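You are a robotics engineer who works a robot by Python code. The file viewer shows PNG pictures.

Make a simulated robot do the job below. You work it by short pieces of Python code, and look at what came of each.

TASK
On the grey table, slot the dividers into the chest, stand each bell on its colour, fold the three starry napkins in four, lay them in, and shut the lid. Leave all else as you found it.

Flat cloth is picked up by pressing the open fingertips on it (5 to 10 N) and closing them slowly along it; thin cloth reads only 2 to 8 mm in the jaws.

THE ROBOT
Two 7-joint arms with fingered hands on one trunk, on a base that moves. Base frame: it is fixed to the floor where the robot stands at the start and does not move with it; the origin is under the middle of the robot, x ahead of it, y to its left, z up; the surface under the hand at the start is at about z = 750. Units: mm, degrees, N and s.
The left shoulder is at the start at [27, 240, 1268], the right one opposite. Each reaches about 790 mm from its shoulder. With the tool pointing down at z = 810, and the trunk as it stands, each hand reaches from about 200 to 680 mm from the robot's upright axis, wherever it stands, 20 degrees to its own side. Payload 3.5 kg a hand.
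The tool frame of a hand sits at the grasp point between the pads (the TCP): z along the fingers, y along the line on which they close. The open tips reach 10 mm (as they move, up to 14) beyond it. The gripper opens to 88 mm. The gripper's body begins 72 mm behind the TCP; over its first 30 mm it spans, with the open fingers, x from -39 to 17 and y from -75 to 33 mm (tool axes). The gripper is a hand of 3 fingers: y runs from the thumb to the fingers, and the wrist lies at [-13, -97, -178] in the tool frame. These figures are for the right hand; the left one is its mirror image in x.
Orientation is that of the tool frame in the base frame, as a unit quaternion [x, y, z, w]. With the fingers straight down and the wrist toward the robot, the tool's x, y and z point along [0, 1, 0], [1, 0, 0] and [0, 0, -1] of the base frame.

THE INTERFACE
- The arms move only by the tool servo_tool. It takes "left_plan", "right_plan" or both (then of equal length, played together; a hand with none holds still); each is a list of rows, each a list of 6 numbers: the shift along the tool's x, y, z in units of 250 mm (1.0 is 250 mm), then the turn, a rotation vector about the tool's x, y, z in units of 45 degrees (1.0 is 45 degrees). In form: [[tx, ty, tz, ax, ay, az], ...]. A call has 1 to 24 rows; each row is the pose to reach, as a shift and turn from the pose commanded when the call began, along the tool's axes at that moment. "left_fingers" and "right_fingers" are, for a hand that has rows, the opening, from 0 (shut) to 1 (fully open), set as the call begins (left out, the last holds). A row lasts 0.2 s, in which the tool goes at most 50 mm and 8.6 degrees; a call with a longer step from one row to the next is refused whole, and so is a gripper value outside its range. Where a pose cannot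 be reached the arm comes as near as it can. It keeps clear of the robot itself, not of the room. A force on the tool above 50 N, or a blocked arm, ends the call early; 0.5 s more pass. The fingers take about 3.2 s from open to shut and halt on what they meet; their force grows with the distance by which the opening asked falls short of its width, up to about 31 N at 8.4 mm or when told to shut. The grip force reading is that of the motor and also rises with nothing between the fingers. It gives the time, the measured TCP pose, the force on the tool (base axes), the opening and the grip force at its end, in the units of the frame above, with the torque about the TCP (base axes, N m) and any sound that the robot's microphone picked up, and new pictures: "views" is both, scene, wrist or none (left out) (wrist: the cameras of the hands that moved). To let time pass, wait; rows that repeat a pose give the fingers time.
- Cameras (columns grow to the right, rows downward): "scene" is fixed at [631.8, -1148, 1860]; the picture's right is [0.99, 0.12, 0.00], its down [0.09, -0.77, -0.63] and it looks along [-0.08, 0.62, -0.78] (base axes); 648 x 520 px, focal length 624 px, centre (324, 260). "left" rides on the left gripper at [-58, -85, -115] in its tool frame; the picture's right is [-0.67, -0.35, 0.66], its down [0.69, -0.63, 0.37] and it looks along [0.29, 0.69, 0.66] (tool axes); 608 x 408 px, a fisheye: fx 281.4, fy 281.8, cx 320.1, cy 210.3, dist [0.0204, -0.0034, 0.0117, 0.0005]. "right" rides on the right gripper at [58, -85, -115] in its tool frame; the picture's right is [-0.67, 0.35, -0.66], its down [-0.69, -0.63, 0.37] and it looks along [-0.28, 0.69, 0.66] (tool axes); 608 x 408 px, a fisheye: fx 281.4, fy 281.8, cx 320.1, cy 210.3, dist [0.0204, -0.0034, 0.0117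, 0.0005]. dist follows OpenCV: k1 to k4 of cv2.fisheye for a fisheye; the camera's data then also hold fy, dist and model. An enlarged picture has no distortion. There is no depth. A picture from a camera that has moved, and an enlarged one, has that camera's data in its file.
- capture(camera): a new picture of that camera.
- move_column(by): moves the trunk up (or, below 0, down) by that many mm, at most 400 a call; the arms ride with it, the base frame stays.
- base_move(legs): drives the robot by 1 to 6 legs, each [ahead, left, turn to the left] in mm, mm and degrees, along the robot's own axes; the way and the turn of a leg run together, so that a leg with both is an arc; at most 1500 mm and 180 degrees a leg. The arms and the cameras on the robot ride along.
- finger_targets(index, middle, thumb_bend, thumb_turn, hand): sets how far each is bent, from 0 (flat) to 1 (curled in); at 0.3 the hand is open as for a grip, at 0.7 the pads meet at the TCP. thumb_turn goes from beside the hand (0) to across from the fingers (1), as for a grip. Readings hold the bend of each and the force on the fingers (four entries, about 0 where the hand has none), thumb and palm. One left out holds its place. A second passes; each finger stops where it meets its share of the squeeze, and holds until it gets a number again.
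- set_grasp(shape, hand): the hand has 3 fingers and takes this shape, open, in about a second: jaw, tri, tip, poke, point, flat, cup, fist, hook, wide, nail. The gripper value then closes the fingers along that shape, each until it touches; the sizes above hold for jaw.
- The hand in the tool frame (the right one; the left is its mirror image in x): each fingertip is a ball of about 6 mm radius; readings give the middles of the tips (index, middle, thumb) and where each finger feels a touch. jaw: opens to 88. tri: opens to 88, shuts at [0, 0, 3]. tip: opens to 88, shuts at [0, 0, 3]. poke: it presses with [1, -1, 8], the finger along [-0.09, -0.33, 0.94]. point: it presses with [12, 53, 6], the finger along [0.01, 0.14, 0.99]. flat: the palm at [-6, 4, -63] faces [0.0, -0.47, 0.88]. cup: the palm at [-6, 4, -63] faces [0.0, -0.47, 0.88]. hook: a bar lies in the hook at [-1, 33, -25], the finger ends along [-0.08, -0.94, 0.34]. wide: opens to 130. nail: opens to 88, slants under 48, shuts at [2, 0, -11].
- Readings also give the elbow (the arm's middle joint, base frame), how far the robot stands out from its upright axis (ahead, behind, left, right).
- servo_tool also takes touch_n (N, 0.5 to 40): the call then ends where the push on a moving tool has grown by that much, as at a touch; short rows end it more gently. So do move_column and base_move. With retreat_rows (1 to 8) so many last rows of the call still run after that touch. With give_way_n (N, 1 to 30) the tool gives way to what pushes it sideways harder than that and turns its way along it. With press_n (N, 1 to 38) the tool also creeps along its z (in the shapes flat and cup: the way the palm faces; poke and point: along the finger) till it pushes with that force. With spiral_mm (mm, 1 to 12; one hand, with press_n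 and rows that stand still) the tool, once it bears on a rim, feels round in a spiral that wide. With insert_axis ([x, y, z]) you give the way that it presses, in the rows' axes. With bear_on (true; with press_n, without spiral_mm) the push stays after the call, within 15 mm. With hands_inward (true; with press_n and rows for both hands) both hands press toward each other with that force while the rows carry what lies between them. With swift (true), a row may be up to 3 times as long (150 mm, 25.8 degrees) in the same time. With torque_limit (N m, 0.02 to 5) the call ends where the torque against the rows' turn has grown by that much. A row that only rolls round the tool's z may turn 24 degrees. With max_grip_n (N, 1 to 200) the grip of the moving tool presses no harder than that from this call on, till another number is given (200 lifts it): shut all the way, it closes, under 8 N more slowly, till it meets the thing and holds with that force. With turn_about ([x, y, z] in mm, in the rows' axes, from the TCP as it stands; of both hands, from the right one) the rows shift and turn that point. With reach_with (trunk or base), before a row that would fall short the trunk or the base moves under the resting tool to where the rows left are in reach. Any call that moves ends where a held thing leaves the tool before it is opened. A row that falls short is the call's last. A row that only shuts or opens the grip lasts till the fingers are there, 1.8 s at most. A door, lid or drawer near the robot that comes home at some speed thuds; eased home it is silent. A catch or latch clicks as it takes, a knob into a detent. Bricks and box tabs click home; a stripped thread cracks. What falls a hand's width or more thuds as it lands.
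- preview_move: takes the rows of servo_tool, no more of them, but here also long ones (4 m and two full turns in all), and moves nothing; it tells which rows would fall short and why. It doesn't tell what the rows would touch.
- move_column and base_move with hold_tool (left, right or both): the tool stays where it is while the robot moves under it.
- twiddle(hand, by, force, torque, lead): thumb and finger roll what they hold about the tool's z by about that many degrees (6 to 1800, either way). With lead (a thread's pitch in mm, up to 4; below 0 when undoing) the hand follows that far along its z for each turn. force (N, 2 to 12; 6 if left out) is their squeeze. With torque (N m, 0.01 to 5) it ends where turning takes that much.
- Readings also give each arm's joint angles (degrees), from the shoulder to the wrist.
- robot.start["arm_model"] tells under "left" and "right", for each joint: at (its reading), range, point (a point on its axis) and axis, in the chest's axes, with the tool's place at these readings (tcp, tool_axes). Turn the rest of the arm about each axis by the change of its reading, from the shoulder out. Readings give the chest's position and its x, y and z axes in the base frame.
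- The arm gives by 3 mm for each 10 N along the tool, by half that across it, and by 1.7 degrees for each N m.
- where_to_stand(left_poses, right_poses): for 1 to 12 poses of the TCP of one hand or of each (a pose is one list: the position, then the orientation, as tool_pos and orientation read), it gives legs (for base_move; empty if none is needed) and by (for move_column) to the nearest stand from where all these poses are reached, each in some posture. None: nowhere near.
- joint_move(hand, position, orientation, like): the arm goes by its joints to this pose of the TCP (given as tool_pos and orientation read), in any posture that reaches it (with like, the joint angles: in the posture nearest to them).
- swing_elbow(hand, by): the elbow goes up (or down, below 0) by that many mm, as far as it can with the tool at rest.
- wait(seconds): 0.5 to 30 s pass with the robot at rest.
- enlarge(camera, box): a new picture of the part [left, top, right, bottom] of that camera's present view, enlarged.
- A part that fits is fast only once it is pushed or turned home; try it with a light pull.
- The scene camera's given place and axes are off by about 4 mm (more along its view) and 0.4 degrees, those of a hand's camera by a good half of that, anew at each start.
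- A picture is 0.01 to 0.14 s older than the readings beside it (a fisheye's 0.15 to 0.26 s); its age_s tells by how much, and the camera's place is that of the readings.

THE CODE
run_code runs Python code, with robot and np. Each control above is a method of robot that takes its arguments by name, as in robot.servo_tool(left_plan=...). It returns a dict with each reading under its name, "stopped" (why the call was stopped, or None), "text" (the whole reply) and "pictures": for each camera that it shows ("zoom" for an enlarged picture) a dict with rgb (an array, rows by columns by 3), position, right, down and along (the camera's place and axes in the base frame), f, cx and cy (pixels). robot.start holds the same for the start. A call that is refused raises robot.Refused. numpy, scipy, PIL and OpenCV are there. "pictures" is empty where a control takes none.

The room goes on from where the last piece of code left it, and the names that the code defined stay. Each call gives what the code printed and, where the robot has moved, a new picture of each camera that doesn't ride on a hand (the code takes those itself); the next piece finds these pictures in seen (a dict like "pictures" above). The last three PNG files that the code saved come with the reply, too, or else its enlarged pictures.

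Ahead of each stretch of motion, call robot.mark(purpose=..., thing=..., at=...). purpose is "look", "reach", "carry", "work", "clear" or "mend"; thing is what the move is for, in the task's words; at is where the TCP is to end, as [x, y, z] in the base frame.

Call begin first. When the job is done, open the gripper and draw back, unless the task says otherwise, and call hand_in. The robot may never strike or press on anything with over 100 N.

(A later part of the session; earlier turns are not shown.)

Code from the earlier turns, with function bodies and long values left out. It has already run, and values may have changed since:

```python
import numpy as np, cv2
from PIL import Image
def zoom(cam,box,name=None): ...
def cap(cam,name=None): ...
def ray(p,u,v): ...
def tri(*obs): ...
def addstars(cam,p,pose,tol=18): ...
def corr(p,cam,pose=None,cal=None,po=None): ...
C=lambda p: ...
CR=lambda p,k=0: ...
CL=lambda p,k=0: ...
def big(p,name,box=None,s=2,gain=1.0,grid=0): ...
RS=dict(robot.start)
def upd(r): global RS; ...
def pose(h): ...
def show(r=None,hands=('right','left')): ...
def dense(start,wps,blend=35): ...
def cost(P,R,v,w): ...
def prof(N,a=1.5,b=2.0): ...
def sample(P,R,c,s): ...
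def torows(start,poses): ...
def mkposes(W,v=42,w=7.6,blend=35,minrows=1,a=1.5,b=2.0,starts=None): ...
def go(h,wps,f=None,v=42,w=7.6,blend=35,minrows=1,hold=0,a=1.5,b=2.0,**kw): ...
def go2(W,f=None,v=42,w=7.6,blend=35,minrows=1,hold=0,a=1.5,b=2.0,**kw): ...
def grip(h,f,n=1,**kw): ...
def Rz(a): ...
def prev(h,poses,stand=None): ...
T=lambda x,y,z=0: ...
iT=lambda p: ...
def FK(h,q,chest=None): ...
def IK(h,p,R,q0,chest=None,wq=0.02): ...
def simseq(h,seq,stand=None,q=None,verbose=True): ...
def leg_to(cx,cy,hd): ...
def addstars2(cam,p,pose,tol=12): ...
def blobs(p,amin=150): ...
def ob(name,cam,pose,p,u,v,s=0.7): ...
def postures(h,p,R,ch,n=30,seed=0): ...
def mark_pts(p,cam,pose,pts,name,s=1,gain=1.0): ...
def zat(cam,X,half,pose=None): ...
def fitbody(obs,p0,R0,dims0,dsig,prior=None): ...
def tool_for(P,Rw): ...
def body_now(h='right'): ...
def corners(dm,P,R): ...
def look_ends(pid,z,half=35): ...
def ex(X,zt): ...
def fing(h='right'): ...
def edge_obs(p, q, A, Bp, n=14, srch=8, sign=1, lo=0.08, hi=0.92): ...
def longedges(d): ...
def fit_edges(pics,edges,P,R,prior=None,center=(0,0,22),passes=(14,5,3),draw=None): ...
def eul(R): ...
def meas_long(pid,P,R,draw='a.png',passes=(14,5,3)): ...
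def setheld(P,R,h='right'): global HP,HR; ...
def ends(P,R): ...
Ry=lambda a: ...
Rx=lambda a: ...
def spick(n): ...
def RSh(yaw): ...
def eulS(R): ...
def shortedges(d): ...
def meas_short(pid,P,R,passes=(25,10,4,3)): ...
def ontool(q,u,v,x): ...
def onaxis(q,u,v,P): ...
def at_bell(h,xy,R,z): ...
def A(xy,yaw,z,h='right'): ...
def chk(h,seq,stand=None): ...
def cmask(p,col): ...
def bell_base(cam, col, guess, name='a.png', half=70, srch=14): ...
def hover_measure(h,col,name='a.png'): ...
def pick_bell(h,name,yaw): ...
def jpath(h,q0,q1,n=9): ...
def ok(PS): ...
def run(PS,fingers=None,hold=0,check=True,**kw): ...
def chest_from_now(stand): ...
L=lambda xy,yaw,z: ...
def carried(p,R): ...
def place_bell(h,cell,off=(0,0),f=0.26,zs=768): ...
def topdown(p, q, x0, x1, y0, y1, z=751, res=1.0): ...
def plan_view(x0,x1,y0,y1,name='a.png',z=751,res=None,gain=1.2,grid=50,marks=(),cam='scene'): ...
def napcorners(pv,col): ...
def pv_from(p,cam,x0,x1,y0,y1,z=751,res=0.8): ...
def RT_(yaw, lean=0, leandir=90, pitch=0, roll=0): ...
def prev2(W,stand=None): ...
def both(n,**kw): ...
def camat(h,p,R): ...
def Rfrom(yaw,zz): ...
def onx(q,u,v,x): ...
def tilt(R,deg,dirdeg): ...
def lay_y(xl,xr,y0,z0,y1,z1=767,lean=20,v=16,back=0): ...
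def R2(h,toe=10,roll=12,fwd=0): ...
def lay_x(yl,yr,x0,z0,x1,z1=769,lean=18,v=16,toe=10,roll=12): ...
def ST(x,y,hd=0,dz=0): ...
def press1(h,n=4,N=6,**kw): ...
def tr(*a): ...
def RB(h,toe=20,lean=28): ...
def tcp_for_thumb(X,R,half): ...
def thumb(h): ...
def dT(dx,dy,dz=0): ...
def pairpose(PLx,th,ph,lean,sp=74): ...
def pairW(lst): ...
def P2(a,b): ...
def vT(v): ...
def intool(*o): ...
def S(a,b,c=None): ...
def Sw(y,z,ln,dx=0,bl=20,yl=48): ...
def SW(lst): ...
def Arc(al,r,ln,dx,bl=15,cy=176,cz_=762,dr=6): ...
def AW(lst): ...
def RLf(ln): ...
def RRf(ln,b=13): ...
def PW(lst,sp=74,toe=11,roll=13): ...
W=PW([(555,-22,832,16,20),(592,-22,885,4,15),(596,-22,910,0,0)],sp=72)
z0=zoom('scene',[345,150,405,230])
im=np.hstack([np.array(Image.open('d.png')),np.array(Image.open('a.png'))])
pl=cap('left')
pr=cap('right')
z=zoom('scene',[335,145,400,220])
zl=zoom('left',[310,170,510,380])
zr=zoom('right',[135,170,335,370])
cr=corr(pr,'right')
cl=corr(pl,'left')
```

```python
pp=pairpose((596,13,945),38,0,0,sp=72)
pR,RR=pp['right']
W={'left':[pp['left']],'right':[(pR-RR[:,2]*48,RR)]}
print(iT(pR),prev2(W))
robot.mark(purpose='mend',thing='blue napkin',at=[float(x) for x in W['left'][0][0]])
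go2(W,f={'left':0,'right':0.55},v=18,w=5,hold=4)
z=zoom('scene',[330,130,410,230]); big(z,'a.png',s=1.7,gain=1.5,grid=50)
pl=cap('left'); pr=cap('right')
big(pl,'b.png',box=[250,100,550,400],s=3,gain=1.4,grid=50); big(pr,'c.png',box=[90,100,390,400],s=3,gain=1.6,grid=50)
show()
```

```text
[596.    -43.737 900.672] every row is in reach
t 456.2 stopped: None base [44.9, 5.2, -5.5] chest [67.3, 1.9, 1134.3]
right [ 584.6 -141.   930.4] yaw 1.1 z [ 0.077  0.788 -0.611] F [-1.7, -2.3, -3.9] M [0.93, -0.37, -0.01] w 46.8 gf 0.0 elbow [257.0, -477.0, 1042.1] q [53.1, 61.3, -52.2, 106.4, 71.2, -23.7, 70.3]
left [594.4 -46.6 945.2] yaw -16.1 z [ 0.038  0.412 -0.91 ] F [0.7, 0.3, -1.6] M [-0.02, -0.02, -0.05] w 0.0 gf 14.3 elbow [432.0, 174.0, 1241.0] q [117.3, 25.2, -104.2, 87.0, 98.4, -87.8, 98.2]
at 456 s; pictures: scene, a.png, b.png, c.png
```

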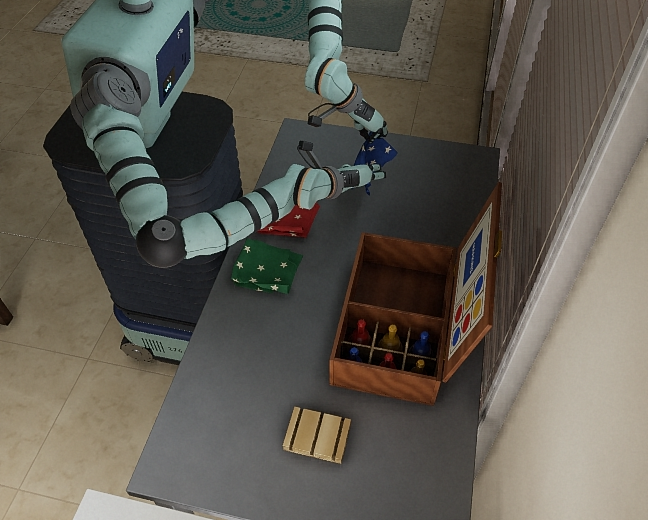

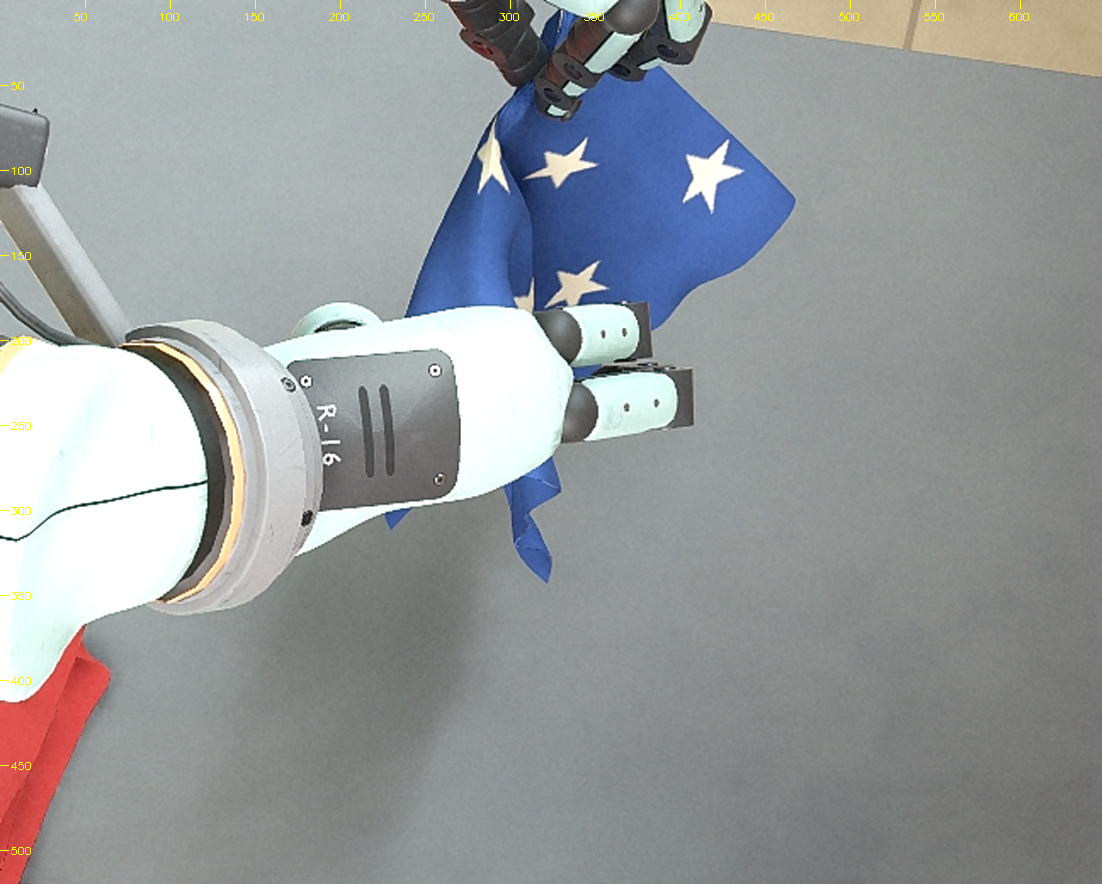

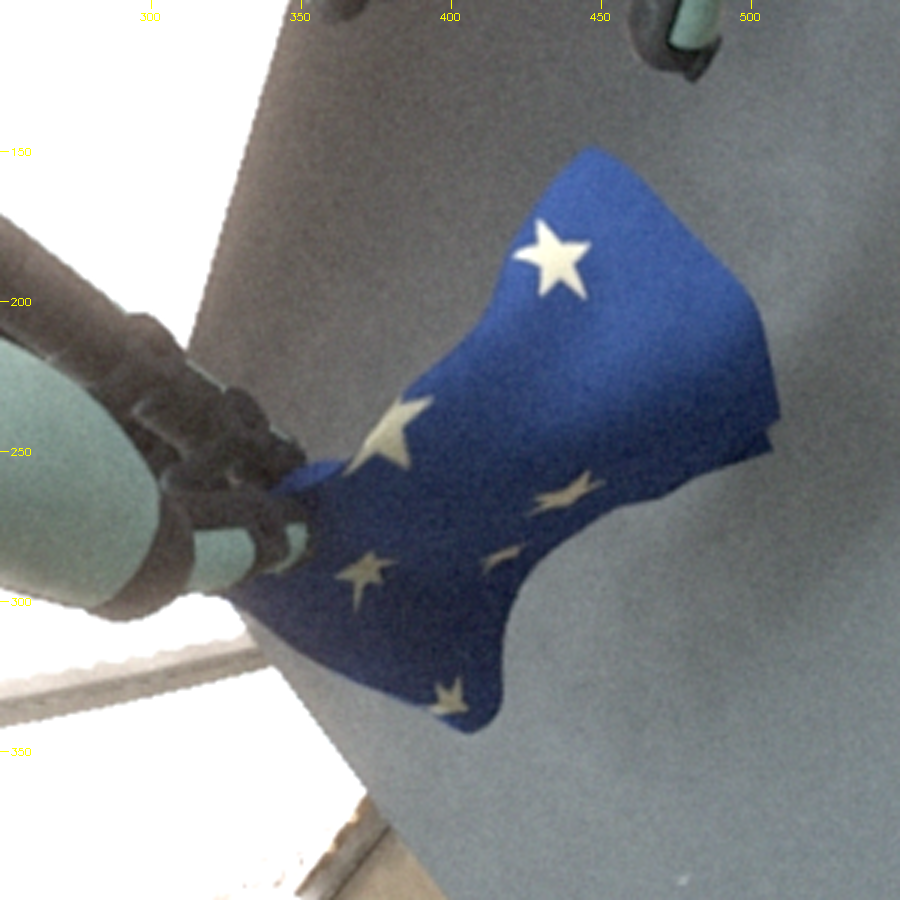

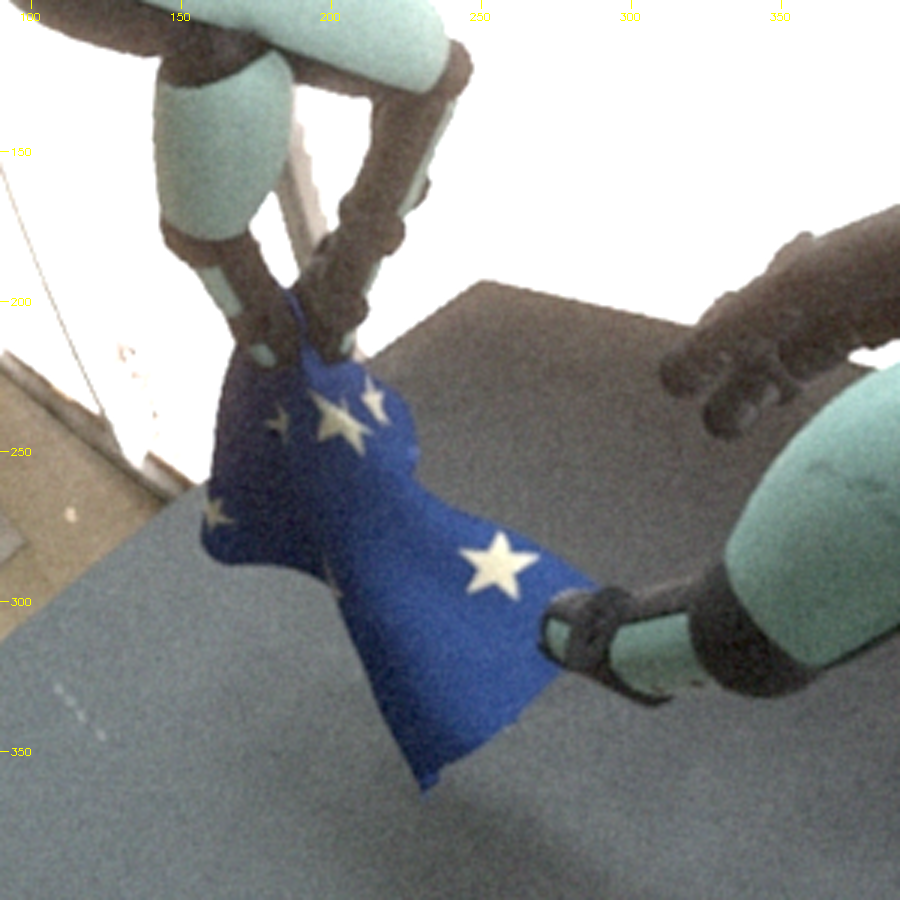

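```python
cr=corr(pr,'right'); cl=corr(pl,'left'); cz=corr(z,'scene'); f=1/1.7
print('starR',tr((cl,435,186),(cr,256,288)),'mid',tr((cl,380,244),(cr,204,241)))
print('corner',tr((cl,507,250),(cr,231,365)),tr((cl,509,238),(cr,236,357)),tr((cz,229,311),(cr,231,365)))
print('near loop star',tr((cl,400,333),(cr,161,270)),'near r2',tr((cl,371,290),(cr,183,241)),tr((cl,438,264),(cr,200,292)))
print('far r2',tr((cz,330,96),(cr,214,233)))
zl=zoom('left',[320,130,530,360]); big(zl,'b.png',s=1.5,gain=1.5,grid=50)
zr=zoom('right',[140,180,340,380]); big(zr,'c.png',s=1.5,gain=1.6,grid=50)
```

```text
starR (array([588., -39., 898.]), [0.4, 0.4]) mid (array([582.,  -8., 932.]), [0.4, 0.4])
corner (array([558.,  -4., 800.]), [0.7, 0.7]) (array([557., -20., 828.]), [1.9, 1.9]) (array([561.,   5., 783.]), [1.4, 1.4])
near loop star (array([572.,  72., 877.]), [0.3, 0.3]) near r2 (array([586.,  31., 916.]), [0.6, 0.6]) (array([568.,   1., 892.]), [0.4, 0.4])
far r2 (array([601.,   6., 921.]), [0.5, 0.5])
at 456 s; pictures: b.png, c.png
```

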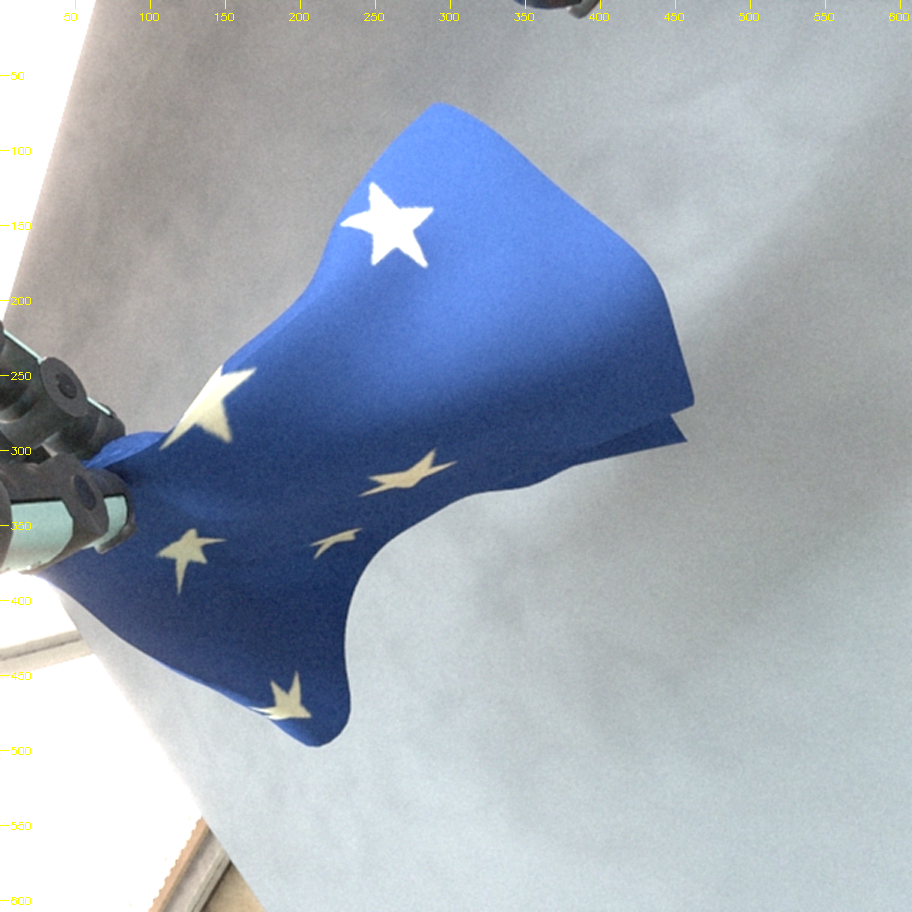

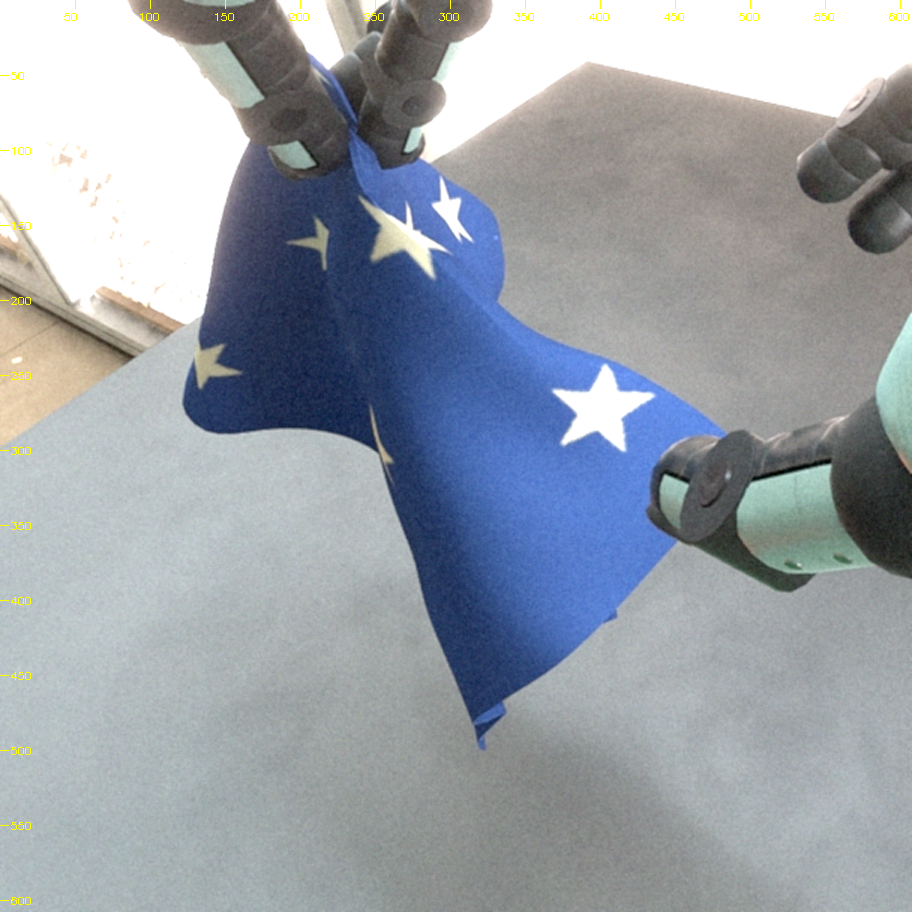

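```python
th=np.radians(38); d_=np.array([0,-np.cos(th),-np.sin(th)]); n_=np.array([0,-np.sin(th),np.cos(th)]); P0=np.array([596,13,945.])
RR=pairpose(P0,38,0,17)['right'][1]
Pg=P0+69*d_-21.5*n_+[-10,0,0]
W=[(T(*(P0+70*d_+15*n_+[-7,0,0])),pairpose(P0,38,0,10)['right'][1],12),(T(*Pg),RR)]
robot.mark(purpose='reach',thing='blue napkin',at=[float(x) for x in W[-1][0]])
go('right',W,f=0.55,v=18,hold=2)
z=zoom('scene',[330,130,410,230]); big(z,'a.png',s=1.7,gain=1.5,grid=50)
zl=zoom('left',[320,90,530,340]); big(zl,'b.png',s=1.5,gain=1.5,grid=50)
zr=zoom('right',[180,130,400,370]); big(zr,'c.png',s=1.5,gain=1.6,grid=50)
show()
```

```text
t 458.1 stopped: None base [44.9, 5.2, -5.5] chest [67.3, 2.2, 1133.6]
right [580.1 -86.4 885.1] yaw -9.1 z [ 0.354  0.728 -0.587] F [-0.2, -1.0, -3.1] M [0.49, -0.45, 0.07] w 46.8 gf 0.0 elbow [215.0, -397.0, 904.0] q [31.8, 35.5, -35.9, 109.8, 22.9, -35.7, 86.2]
left [594.5 -46.5 945.2] yaw -16.1 z [ 0.038  0.412 -0.91 ] F [0.6, 0.4, -1.6] M [-0.03, -0.03, -0.03] w 0.0 gf 14.6 elbow [432.0, 174.0, 1240.0] q [117.4, 25.2, -104.2, 87.0, 98.5, -87.9, 98.1]
at 458 s; pictures: scene, a.png, b.png, c.png
```

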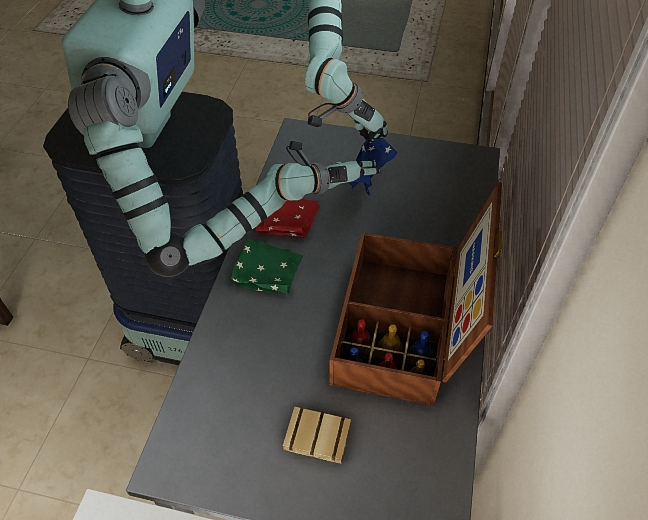

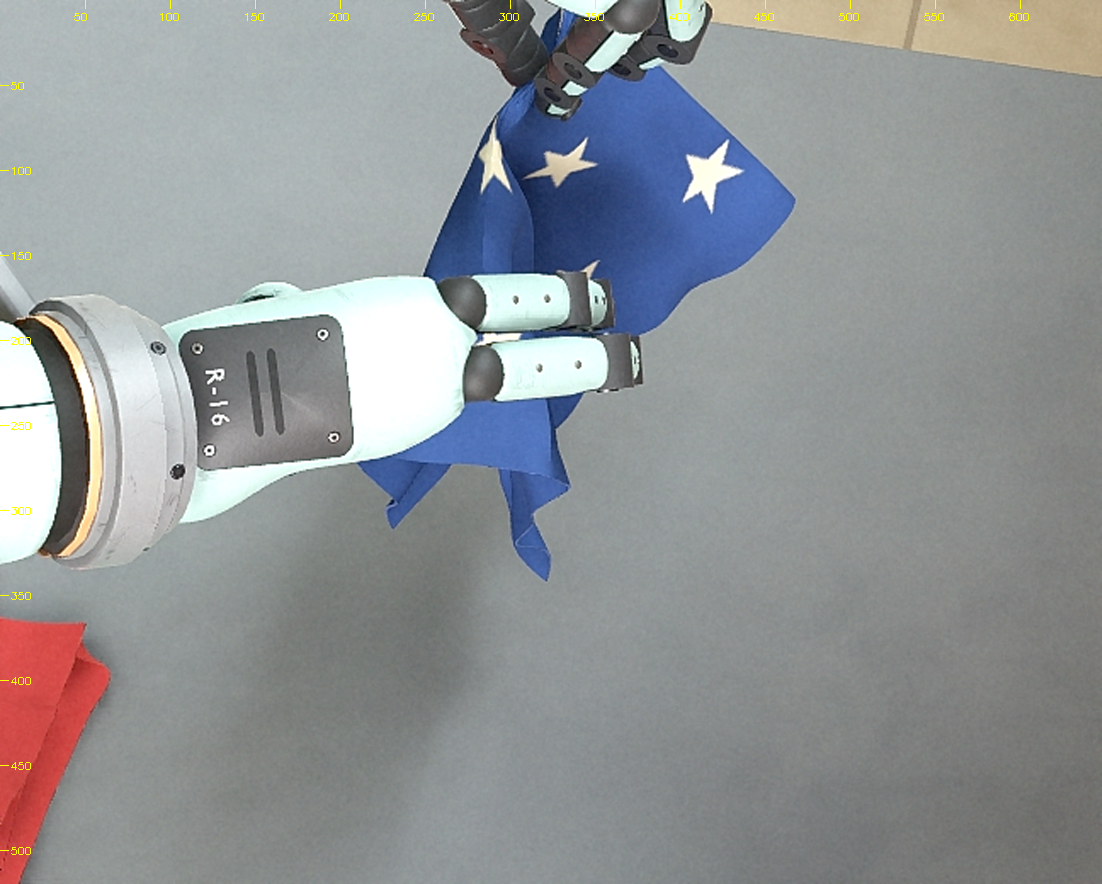

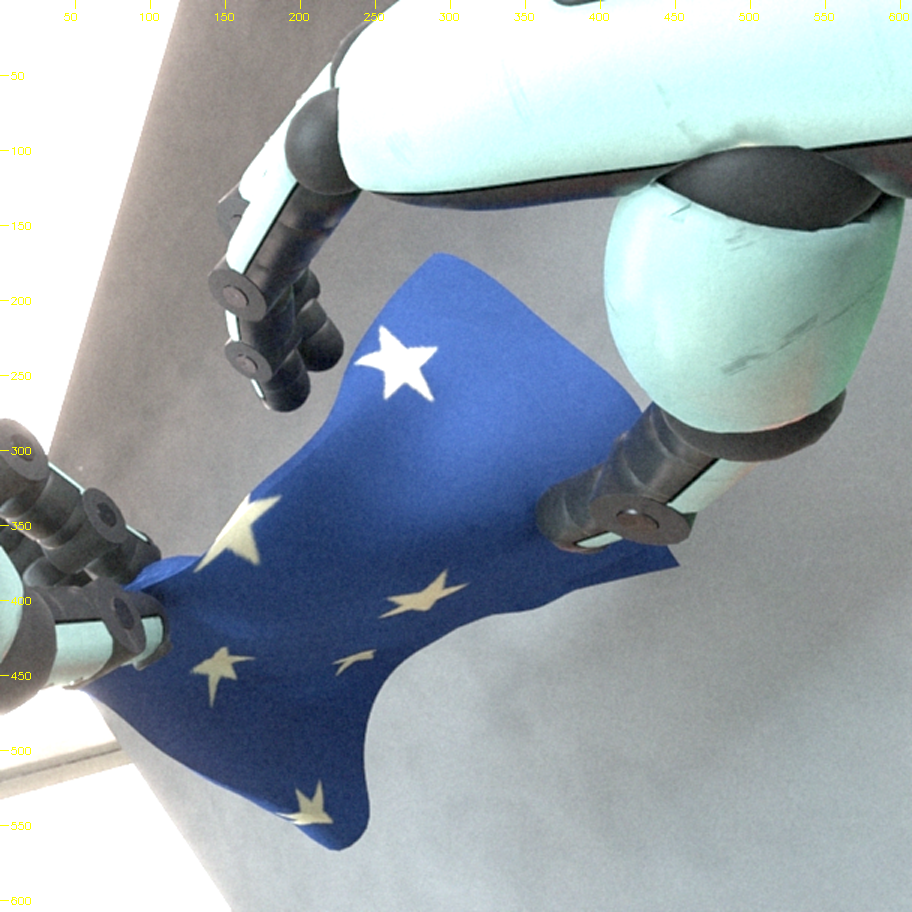

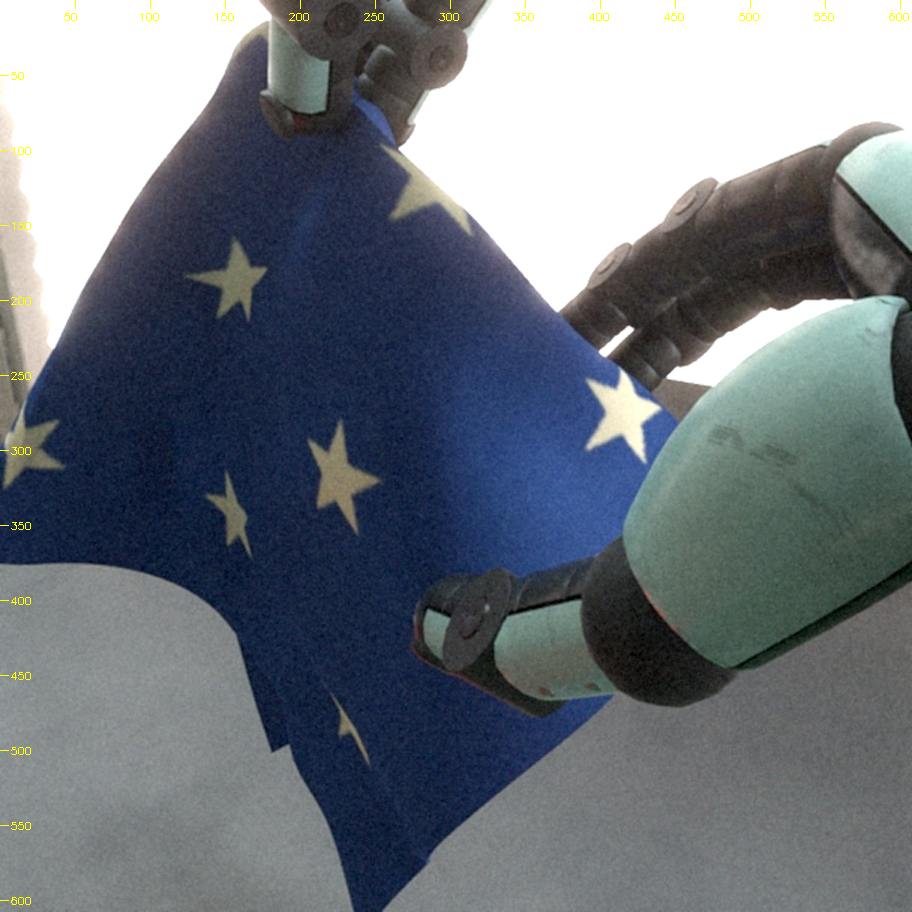

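```python
czl=corr(zl,'left'); czr=corr(zr,'right'); cz=corr(z,'scene')
def pf(X): q=iT(X)-P0; return np.array([q[0]+596,q@d_,q@n_]).round(1)
for nm,a,b in [('starR',(265,240),(414,277)),('mid',(163,355),(287,132)),('r2 right',(285,397),(227,319)),('r2 left',(146,447),(158,185)),('r1 mid',(237,441),(157,343))]:
    X,e=tri((czl,*a),(czr,*b)); print(nm,pf(X),e)
p,R=pose('right')
for t in RS['right_fingertips']: print('tip',pf(p+R@np.array(t)))
X,e=tri((czl,295,168),(cz,335,286)); print('hood tip',pf(X),e)
print('silhouette rays')
for uv in [(228,262),(215,295),(245,215)]:
    o,d=ray(czl,*uv); print(uv,[pf(o+d*s) for s in (165,180,195,210)])
```

```text
starR [595.9  72.9 -12.6] [0.6, 0.6]
mid [584.1  24.9  -1.3] [0.1, 0.1]
r2 right [570.8  44.9 -44. ] [0.2, 0.2]
r2 left [593.4   2.3 -47.9] [0.3, 0.3]
r1 mid [593.8  29.9 -96. ] [1.0, 1.0]
tip [613.3  58.3 -14.4]
tip [617.7  71.5 -17.6]
tip [558.5  74.2 -33.8]
hood tip [615.2 103.5 -19.5] [2.1, 2.1]
silhouette rays
(228, 262) [array([595.8,  59.4,  -7.2]), array([604.3,  63.7, -18.8]), array([612.8,  68.1, -30.4]), array([621.3,  72.4, -42. ])]
(215, 295) [array([593.8,  50.1, -11.8]), array([602. ,  53.6, -23.8]), array([610.3,  57.1, -35.8]), array([618.6,  60.6, -47.8])]
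(245, 215) [array([598.4,  71.6,   0.1]), array([607.1,  77.1, -10.8]), array([615.8,  82.6, -21.8]), array([624.5,  88. , -32.7])]
at 458 s; pictures: none, as the robot has not moved
```

```python
RR=pairpose(P0,38,0,-8)['right'][1]
Pg=P0+69*d_-34*n_+[-7,0,0]
W=[(T(*(P0+69*d_-27*n_+[-5,0,0])),pairpose(P0,38,0,3)['right'][1],5),(T(*Pg),RR)]
robot.mark(purpose='reach',thing='blue napkin',at=[float(x) for x in W[-1][0]])
go('right',W,f=0.55,v=14,w=6,hold=2)
z=zoom('scene',[330,130,410,230]); big(z,'a.png',s=1.7,gain=1.5,grid=50)
zl=zoom('left',[320,90,530,340]); big(zl,'b.png',s=1.5,gain=1.5,grid=50)
zr=zoom('right',[180,130,400,370]); big(zr,'c.png',s=1.5,gain=1.6,grid=50)
p,R=pose('right')
for t in RS['right_fingertips']: print('tip',pf(p+R@np.array(t)))
show()
```

```text
tip [617.7  58.4 -38.5]
tip [620.3  71.6 -43.3]
tip [559.8  74.4 -33.5]
t 460.0 stopped: None base [44.9, 5.2, -5.5] chest [67.7, 2.1, 1133.5]
right [584.5 -79.5 875.5] yaw 5.9 z [-0.053  0.792 -0.608] F [-2.7, -2.1, -1.9] M [0.45, -0.29, 0.12] w 46.8 gf 0.0 elbow [300.0, -439.0, 1033.0] q [61.0, 52.3, -65.9, 97.8, 73.1, -19.4, 69.0]
left [594.5 -46.6 945.2] yaw -16.1 z [ 0.038  0.412 -0.91 ] F [0.6, 0.3, -1.7] M [-0.03, -0.04, -0.03] w 0.0 gf 14.0 elbow [432.0, 174.0, 1240.0] q [117.4, 25.2, -104.2, 87.1, 98.5, -87.9, 98.2]
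at 460 s; pictures: scene, a.png, b.png, c.png
```

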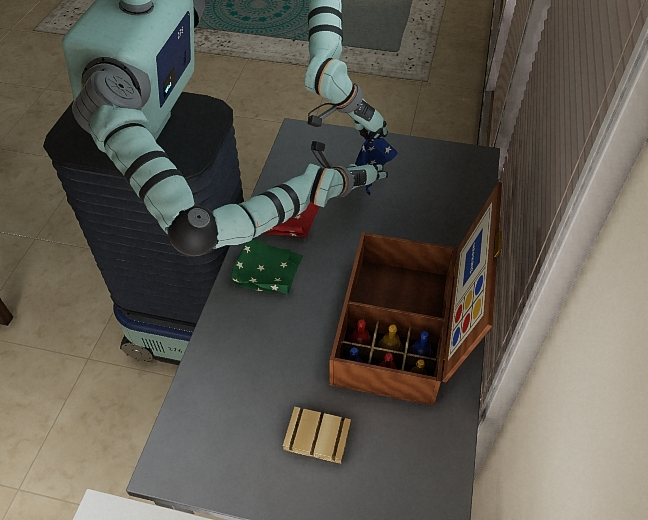

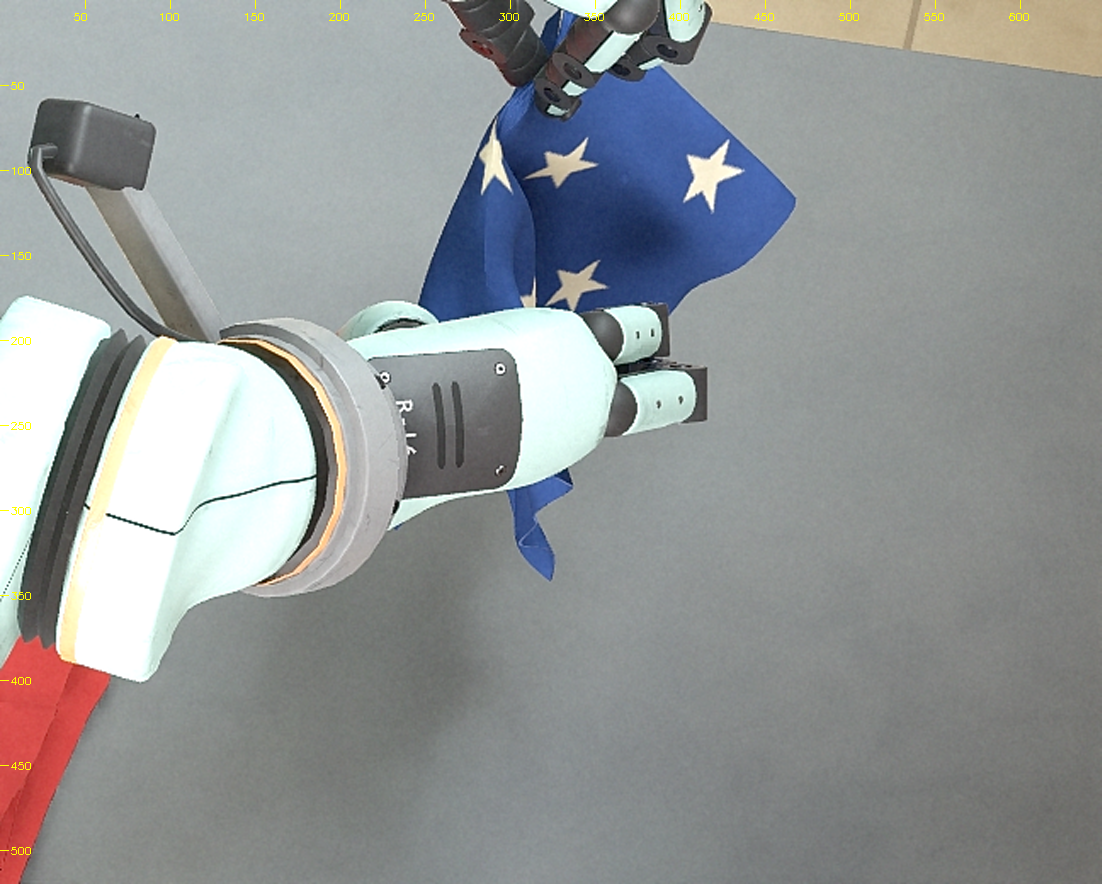

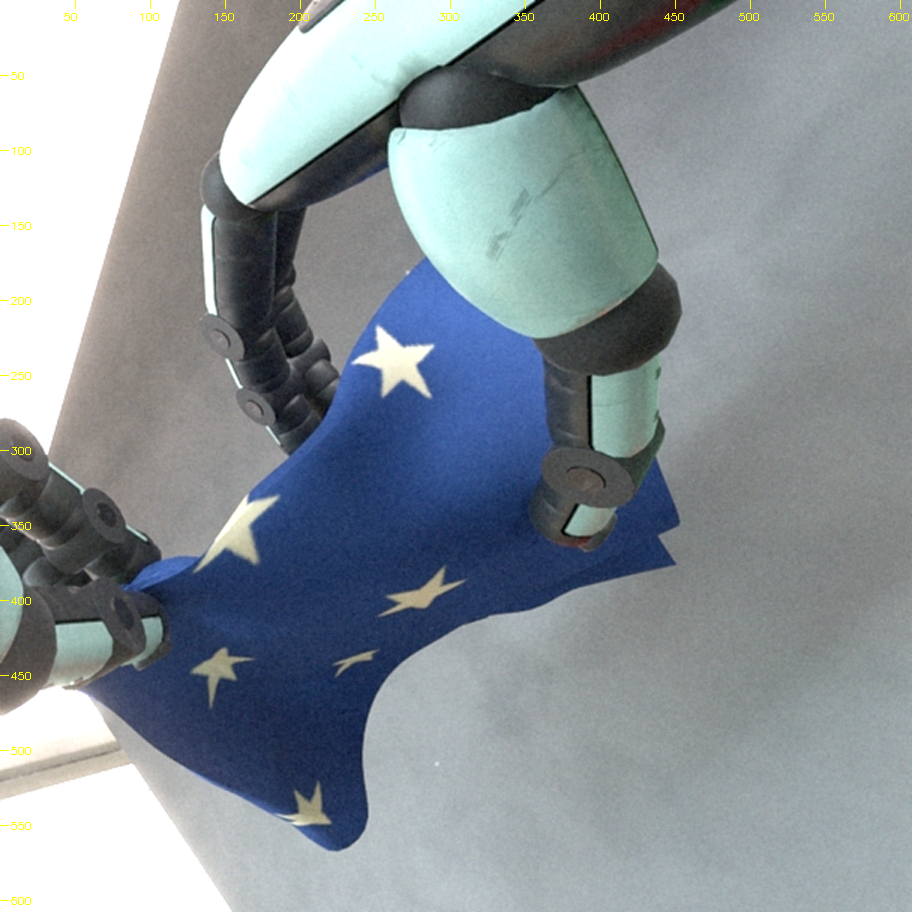

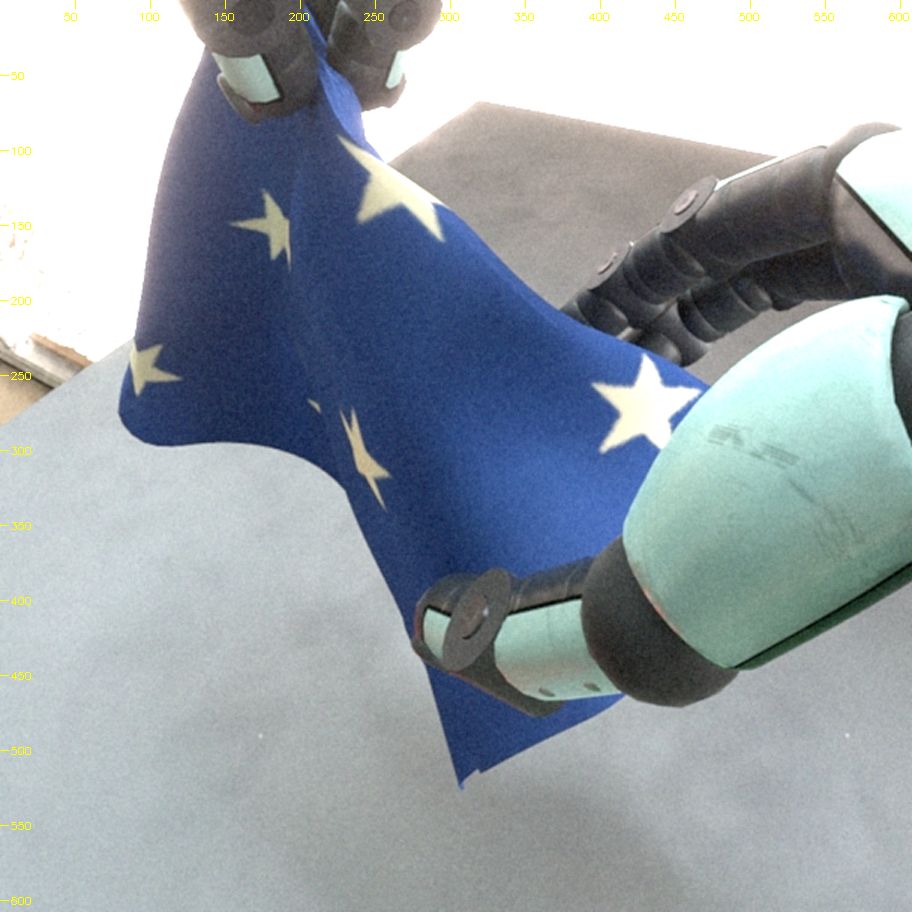

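```python
robot.mark(purpose='work',thing='blue napkin',at=[float(x) for x in pose('right')[0]])
upd(robot.servo_tool(right_plan=[[0]*6]*8,right_fingers=0,max_grip_n=14))
fing('right')
z=zoom('scene',[330,130,410,230]); big(z,'a.png',s=1.7,gain=1.5,grid=50)
zl=zoom('left',[320,90,530,340]); big(zl,'b.png',s=1.5,gain=1.5,grid=50)
zr=zoom('right',[180,130,400,370]); big(zr,'c.png',s=1.5,gain=1.6,grid=50)
show()
```

```text
464.0 [[4.3, 1.3, 3.1], [-10.8, -0.2, 4.6], [0.2, -11.3, 3.7]] [0.0, 0.1, 0.0, 0.0, 0.0, 0.1] [None, None, [2.9, -22.3, 10.5]] 14.4
t 464.0 stopped: None base [44.9, 5.2, -5.5] chest [67.7, 2.1, 1133.5]
right [584.5 -79.4 875.6] yaw 5.9 z [-0.053  0.792 -0.608] F [-2.6, -1.9, -1.6] M [0.44, -0.28, 0.12] w 0.0 gf 14.4 elbow [300.0, -439.0, 1033.0] q [61.0, 52.3, -65.9, 97.9, 73.0, -19.5, 69.1]
left [594.4 -46.6 945.1] yaw -16.1 z [ 0.038  0.412 -0.91 ] F [0.4, 0.1, -2.0] M [-0.01, -0.04, -0.02] w 0.0 gf 14.0 elbow [432.0, 174.0, 1240.0] q [117.4, 25.2, -104.2, 87.1, 98.5, -87.9, 98.2]
at 465 s; pictures: scene, a.png, b.png, c.png
```

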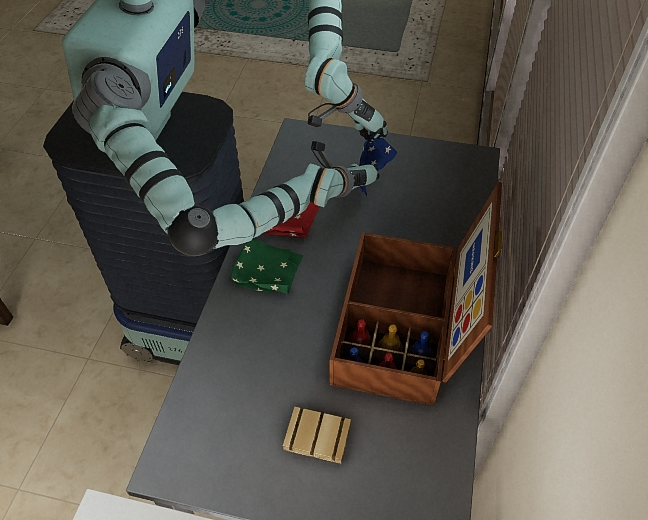

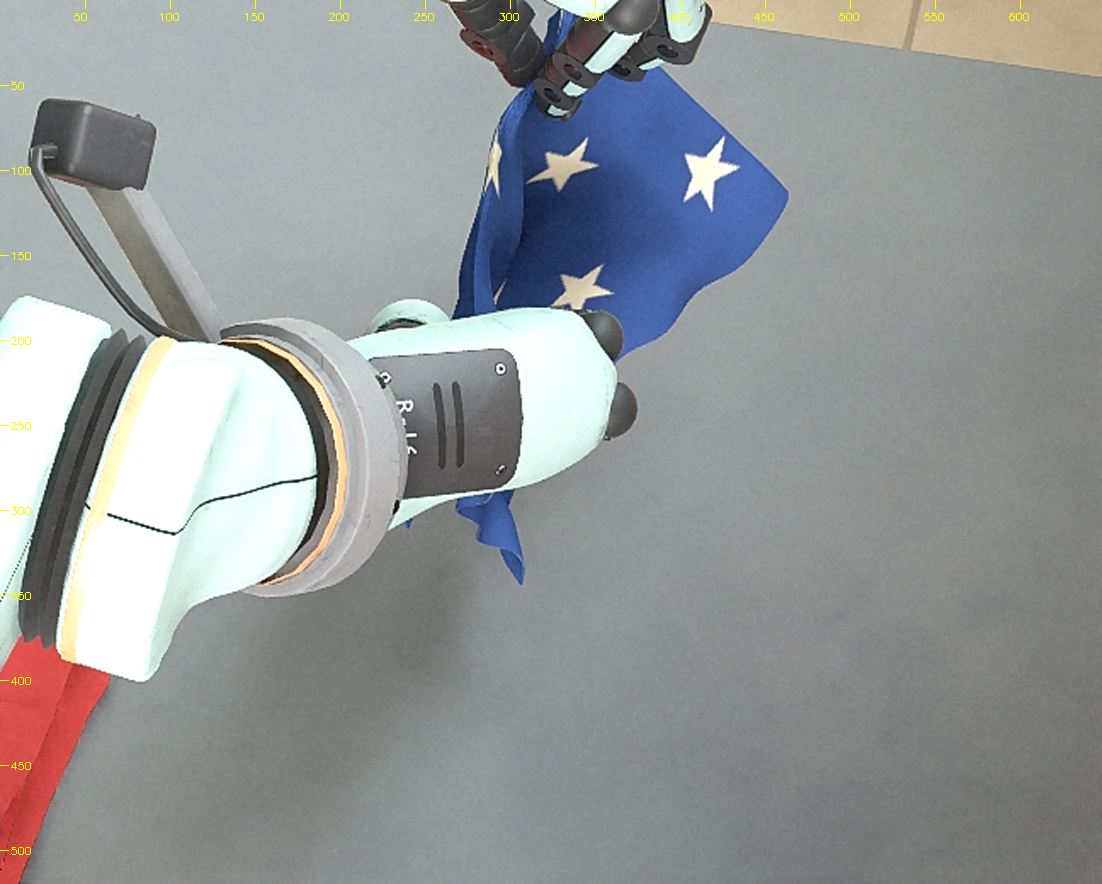

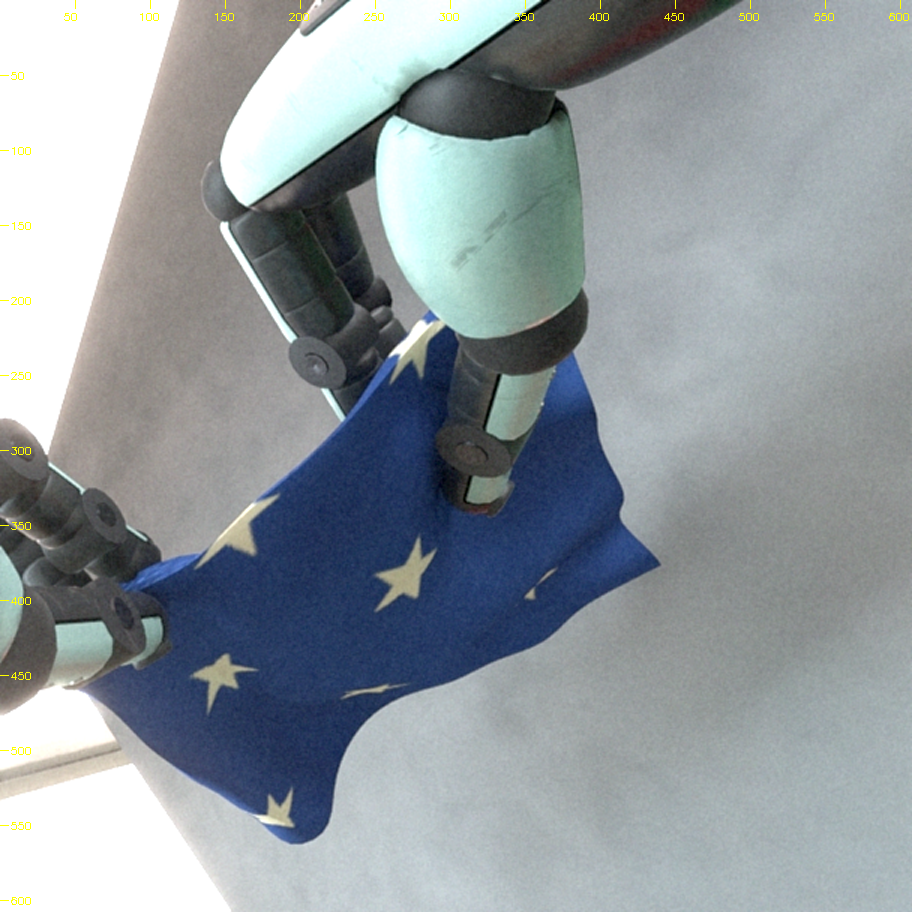

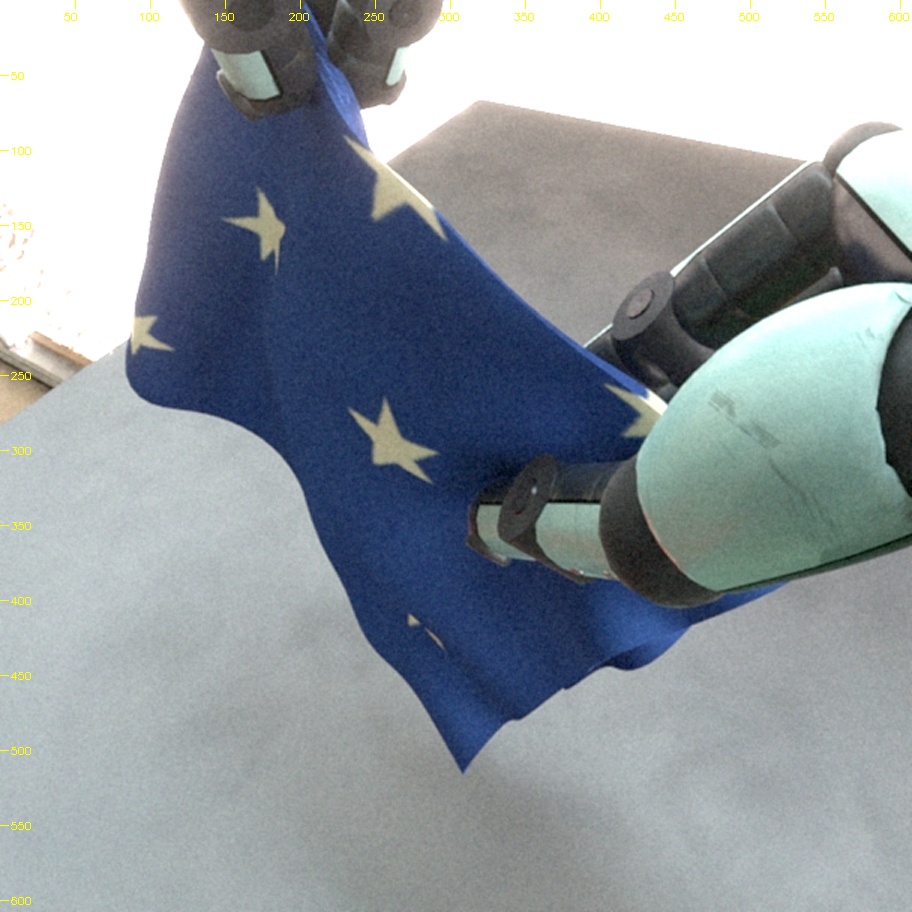

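```python
def DW(lst,yl=14,sp=72,roll=13):
    return {'left':[(T(xl,yl,zl),R2('left',11,roll,ln),b) for xl,zl,xr,zr,ln,b in lst],'right':[(T(xr,yl-sp,zr),R2('right',11,roll,ln),b) for xl,zl,xr,zr,ln,b in lst]}
W=DW([(672,900,670,875,4,0)])
robot.mark(purpose='carry',thing='blue napkin',at=[float(x) for x in W['right'][-1][0]])
PS=mkposes(W,v=20,w=6,b=3.0); print([round(float(np.linalg.norm(a[0]-b[0])),1) for a,b in zip(PS['left'],PS['right'])])
go2(W,v=20,w=6,b=3.0,hold=1)
z=zoom('scene',[365,160,430,240]); big(z,'a.png',s=1.5,gain=1.5,grid=50)
pl=cap('left'); pr=cap('right')
big(pl,'b.png',box=[250,100,550,400],s=3,gain=1.4,grid=50); big(pr,'c.png',box=[90,100,390,400],s=3,gain=1.6,grid=50)
show()
```

```text
[76.0, 73.6, 71.8, 71.0, 71.2, 72.5, 74.2, 75.7, 76.2]
t 467.3 stopped: None base [44.9, 5.2, -5.5] chest [68.1, 2.8, 1133.7]
right [ 660.9 -124.7  874.9] yaw 5.0 z [ 0.086  0.222 -0.971] F [-0.3, 0.8, -0.6] M [0.11, -0.08, -0.15] w 0.0 gf 14.0 elbow [354.0, -393.0, 1083.0] q [77.3, 45.7, -72.1, 88.6, 62.0, -54.9, 80.9]
left [670.  -53.4 900.5] yaw -16.2 z [ 0.053 -0.235 -0.971] F [-0.8, -1.1, -0.5] M [0.12, -0.11, 0.18] w 0.0 gf 14.4 elbow [448.0, 272.0, 1156.0] q [96.7, 38.8, -93.5, 84.7, 64.4, -48.2, 96.2]
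at 468 s; pictures: scene, a.png, b.png, c.png
```

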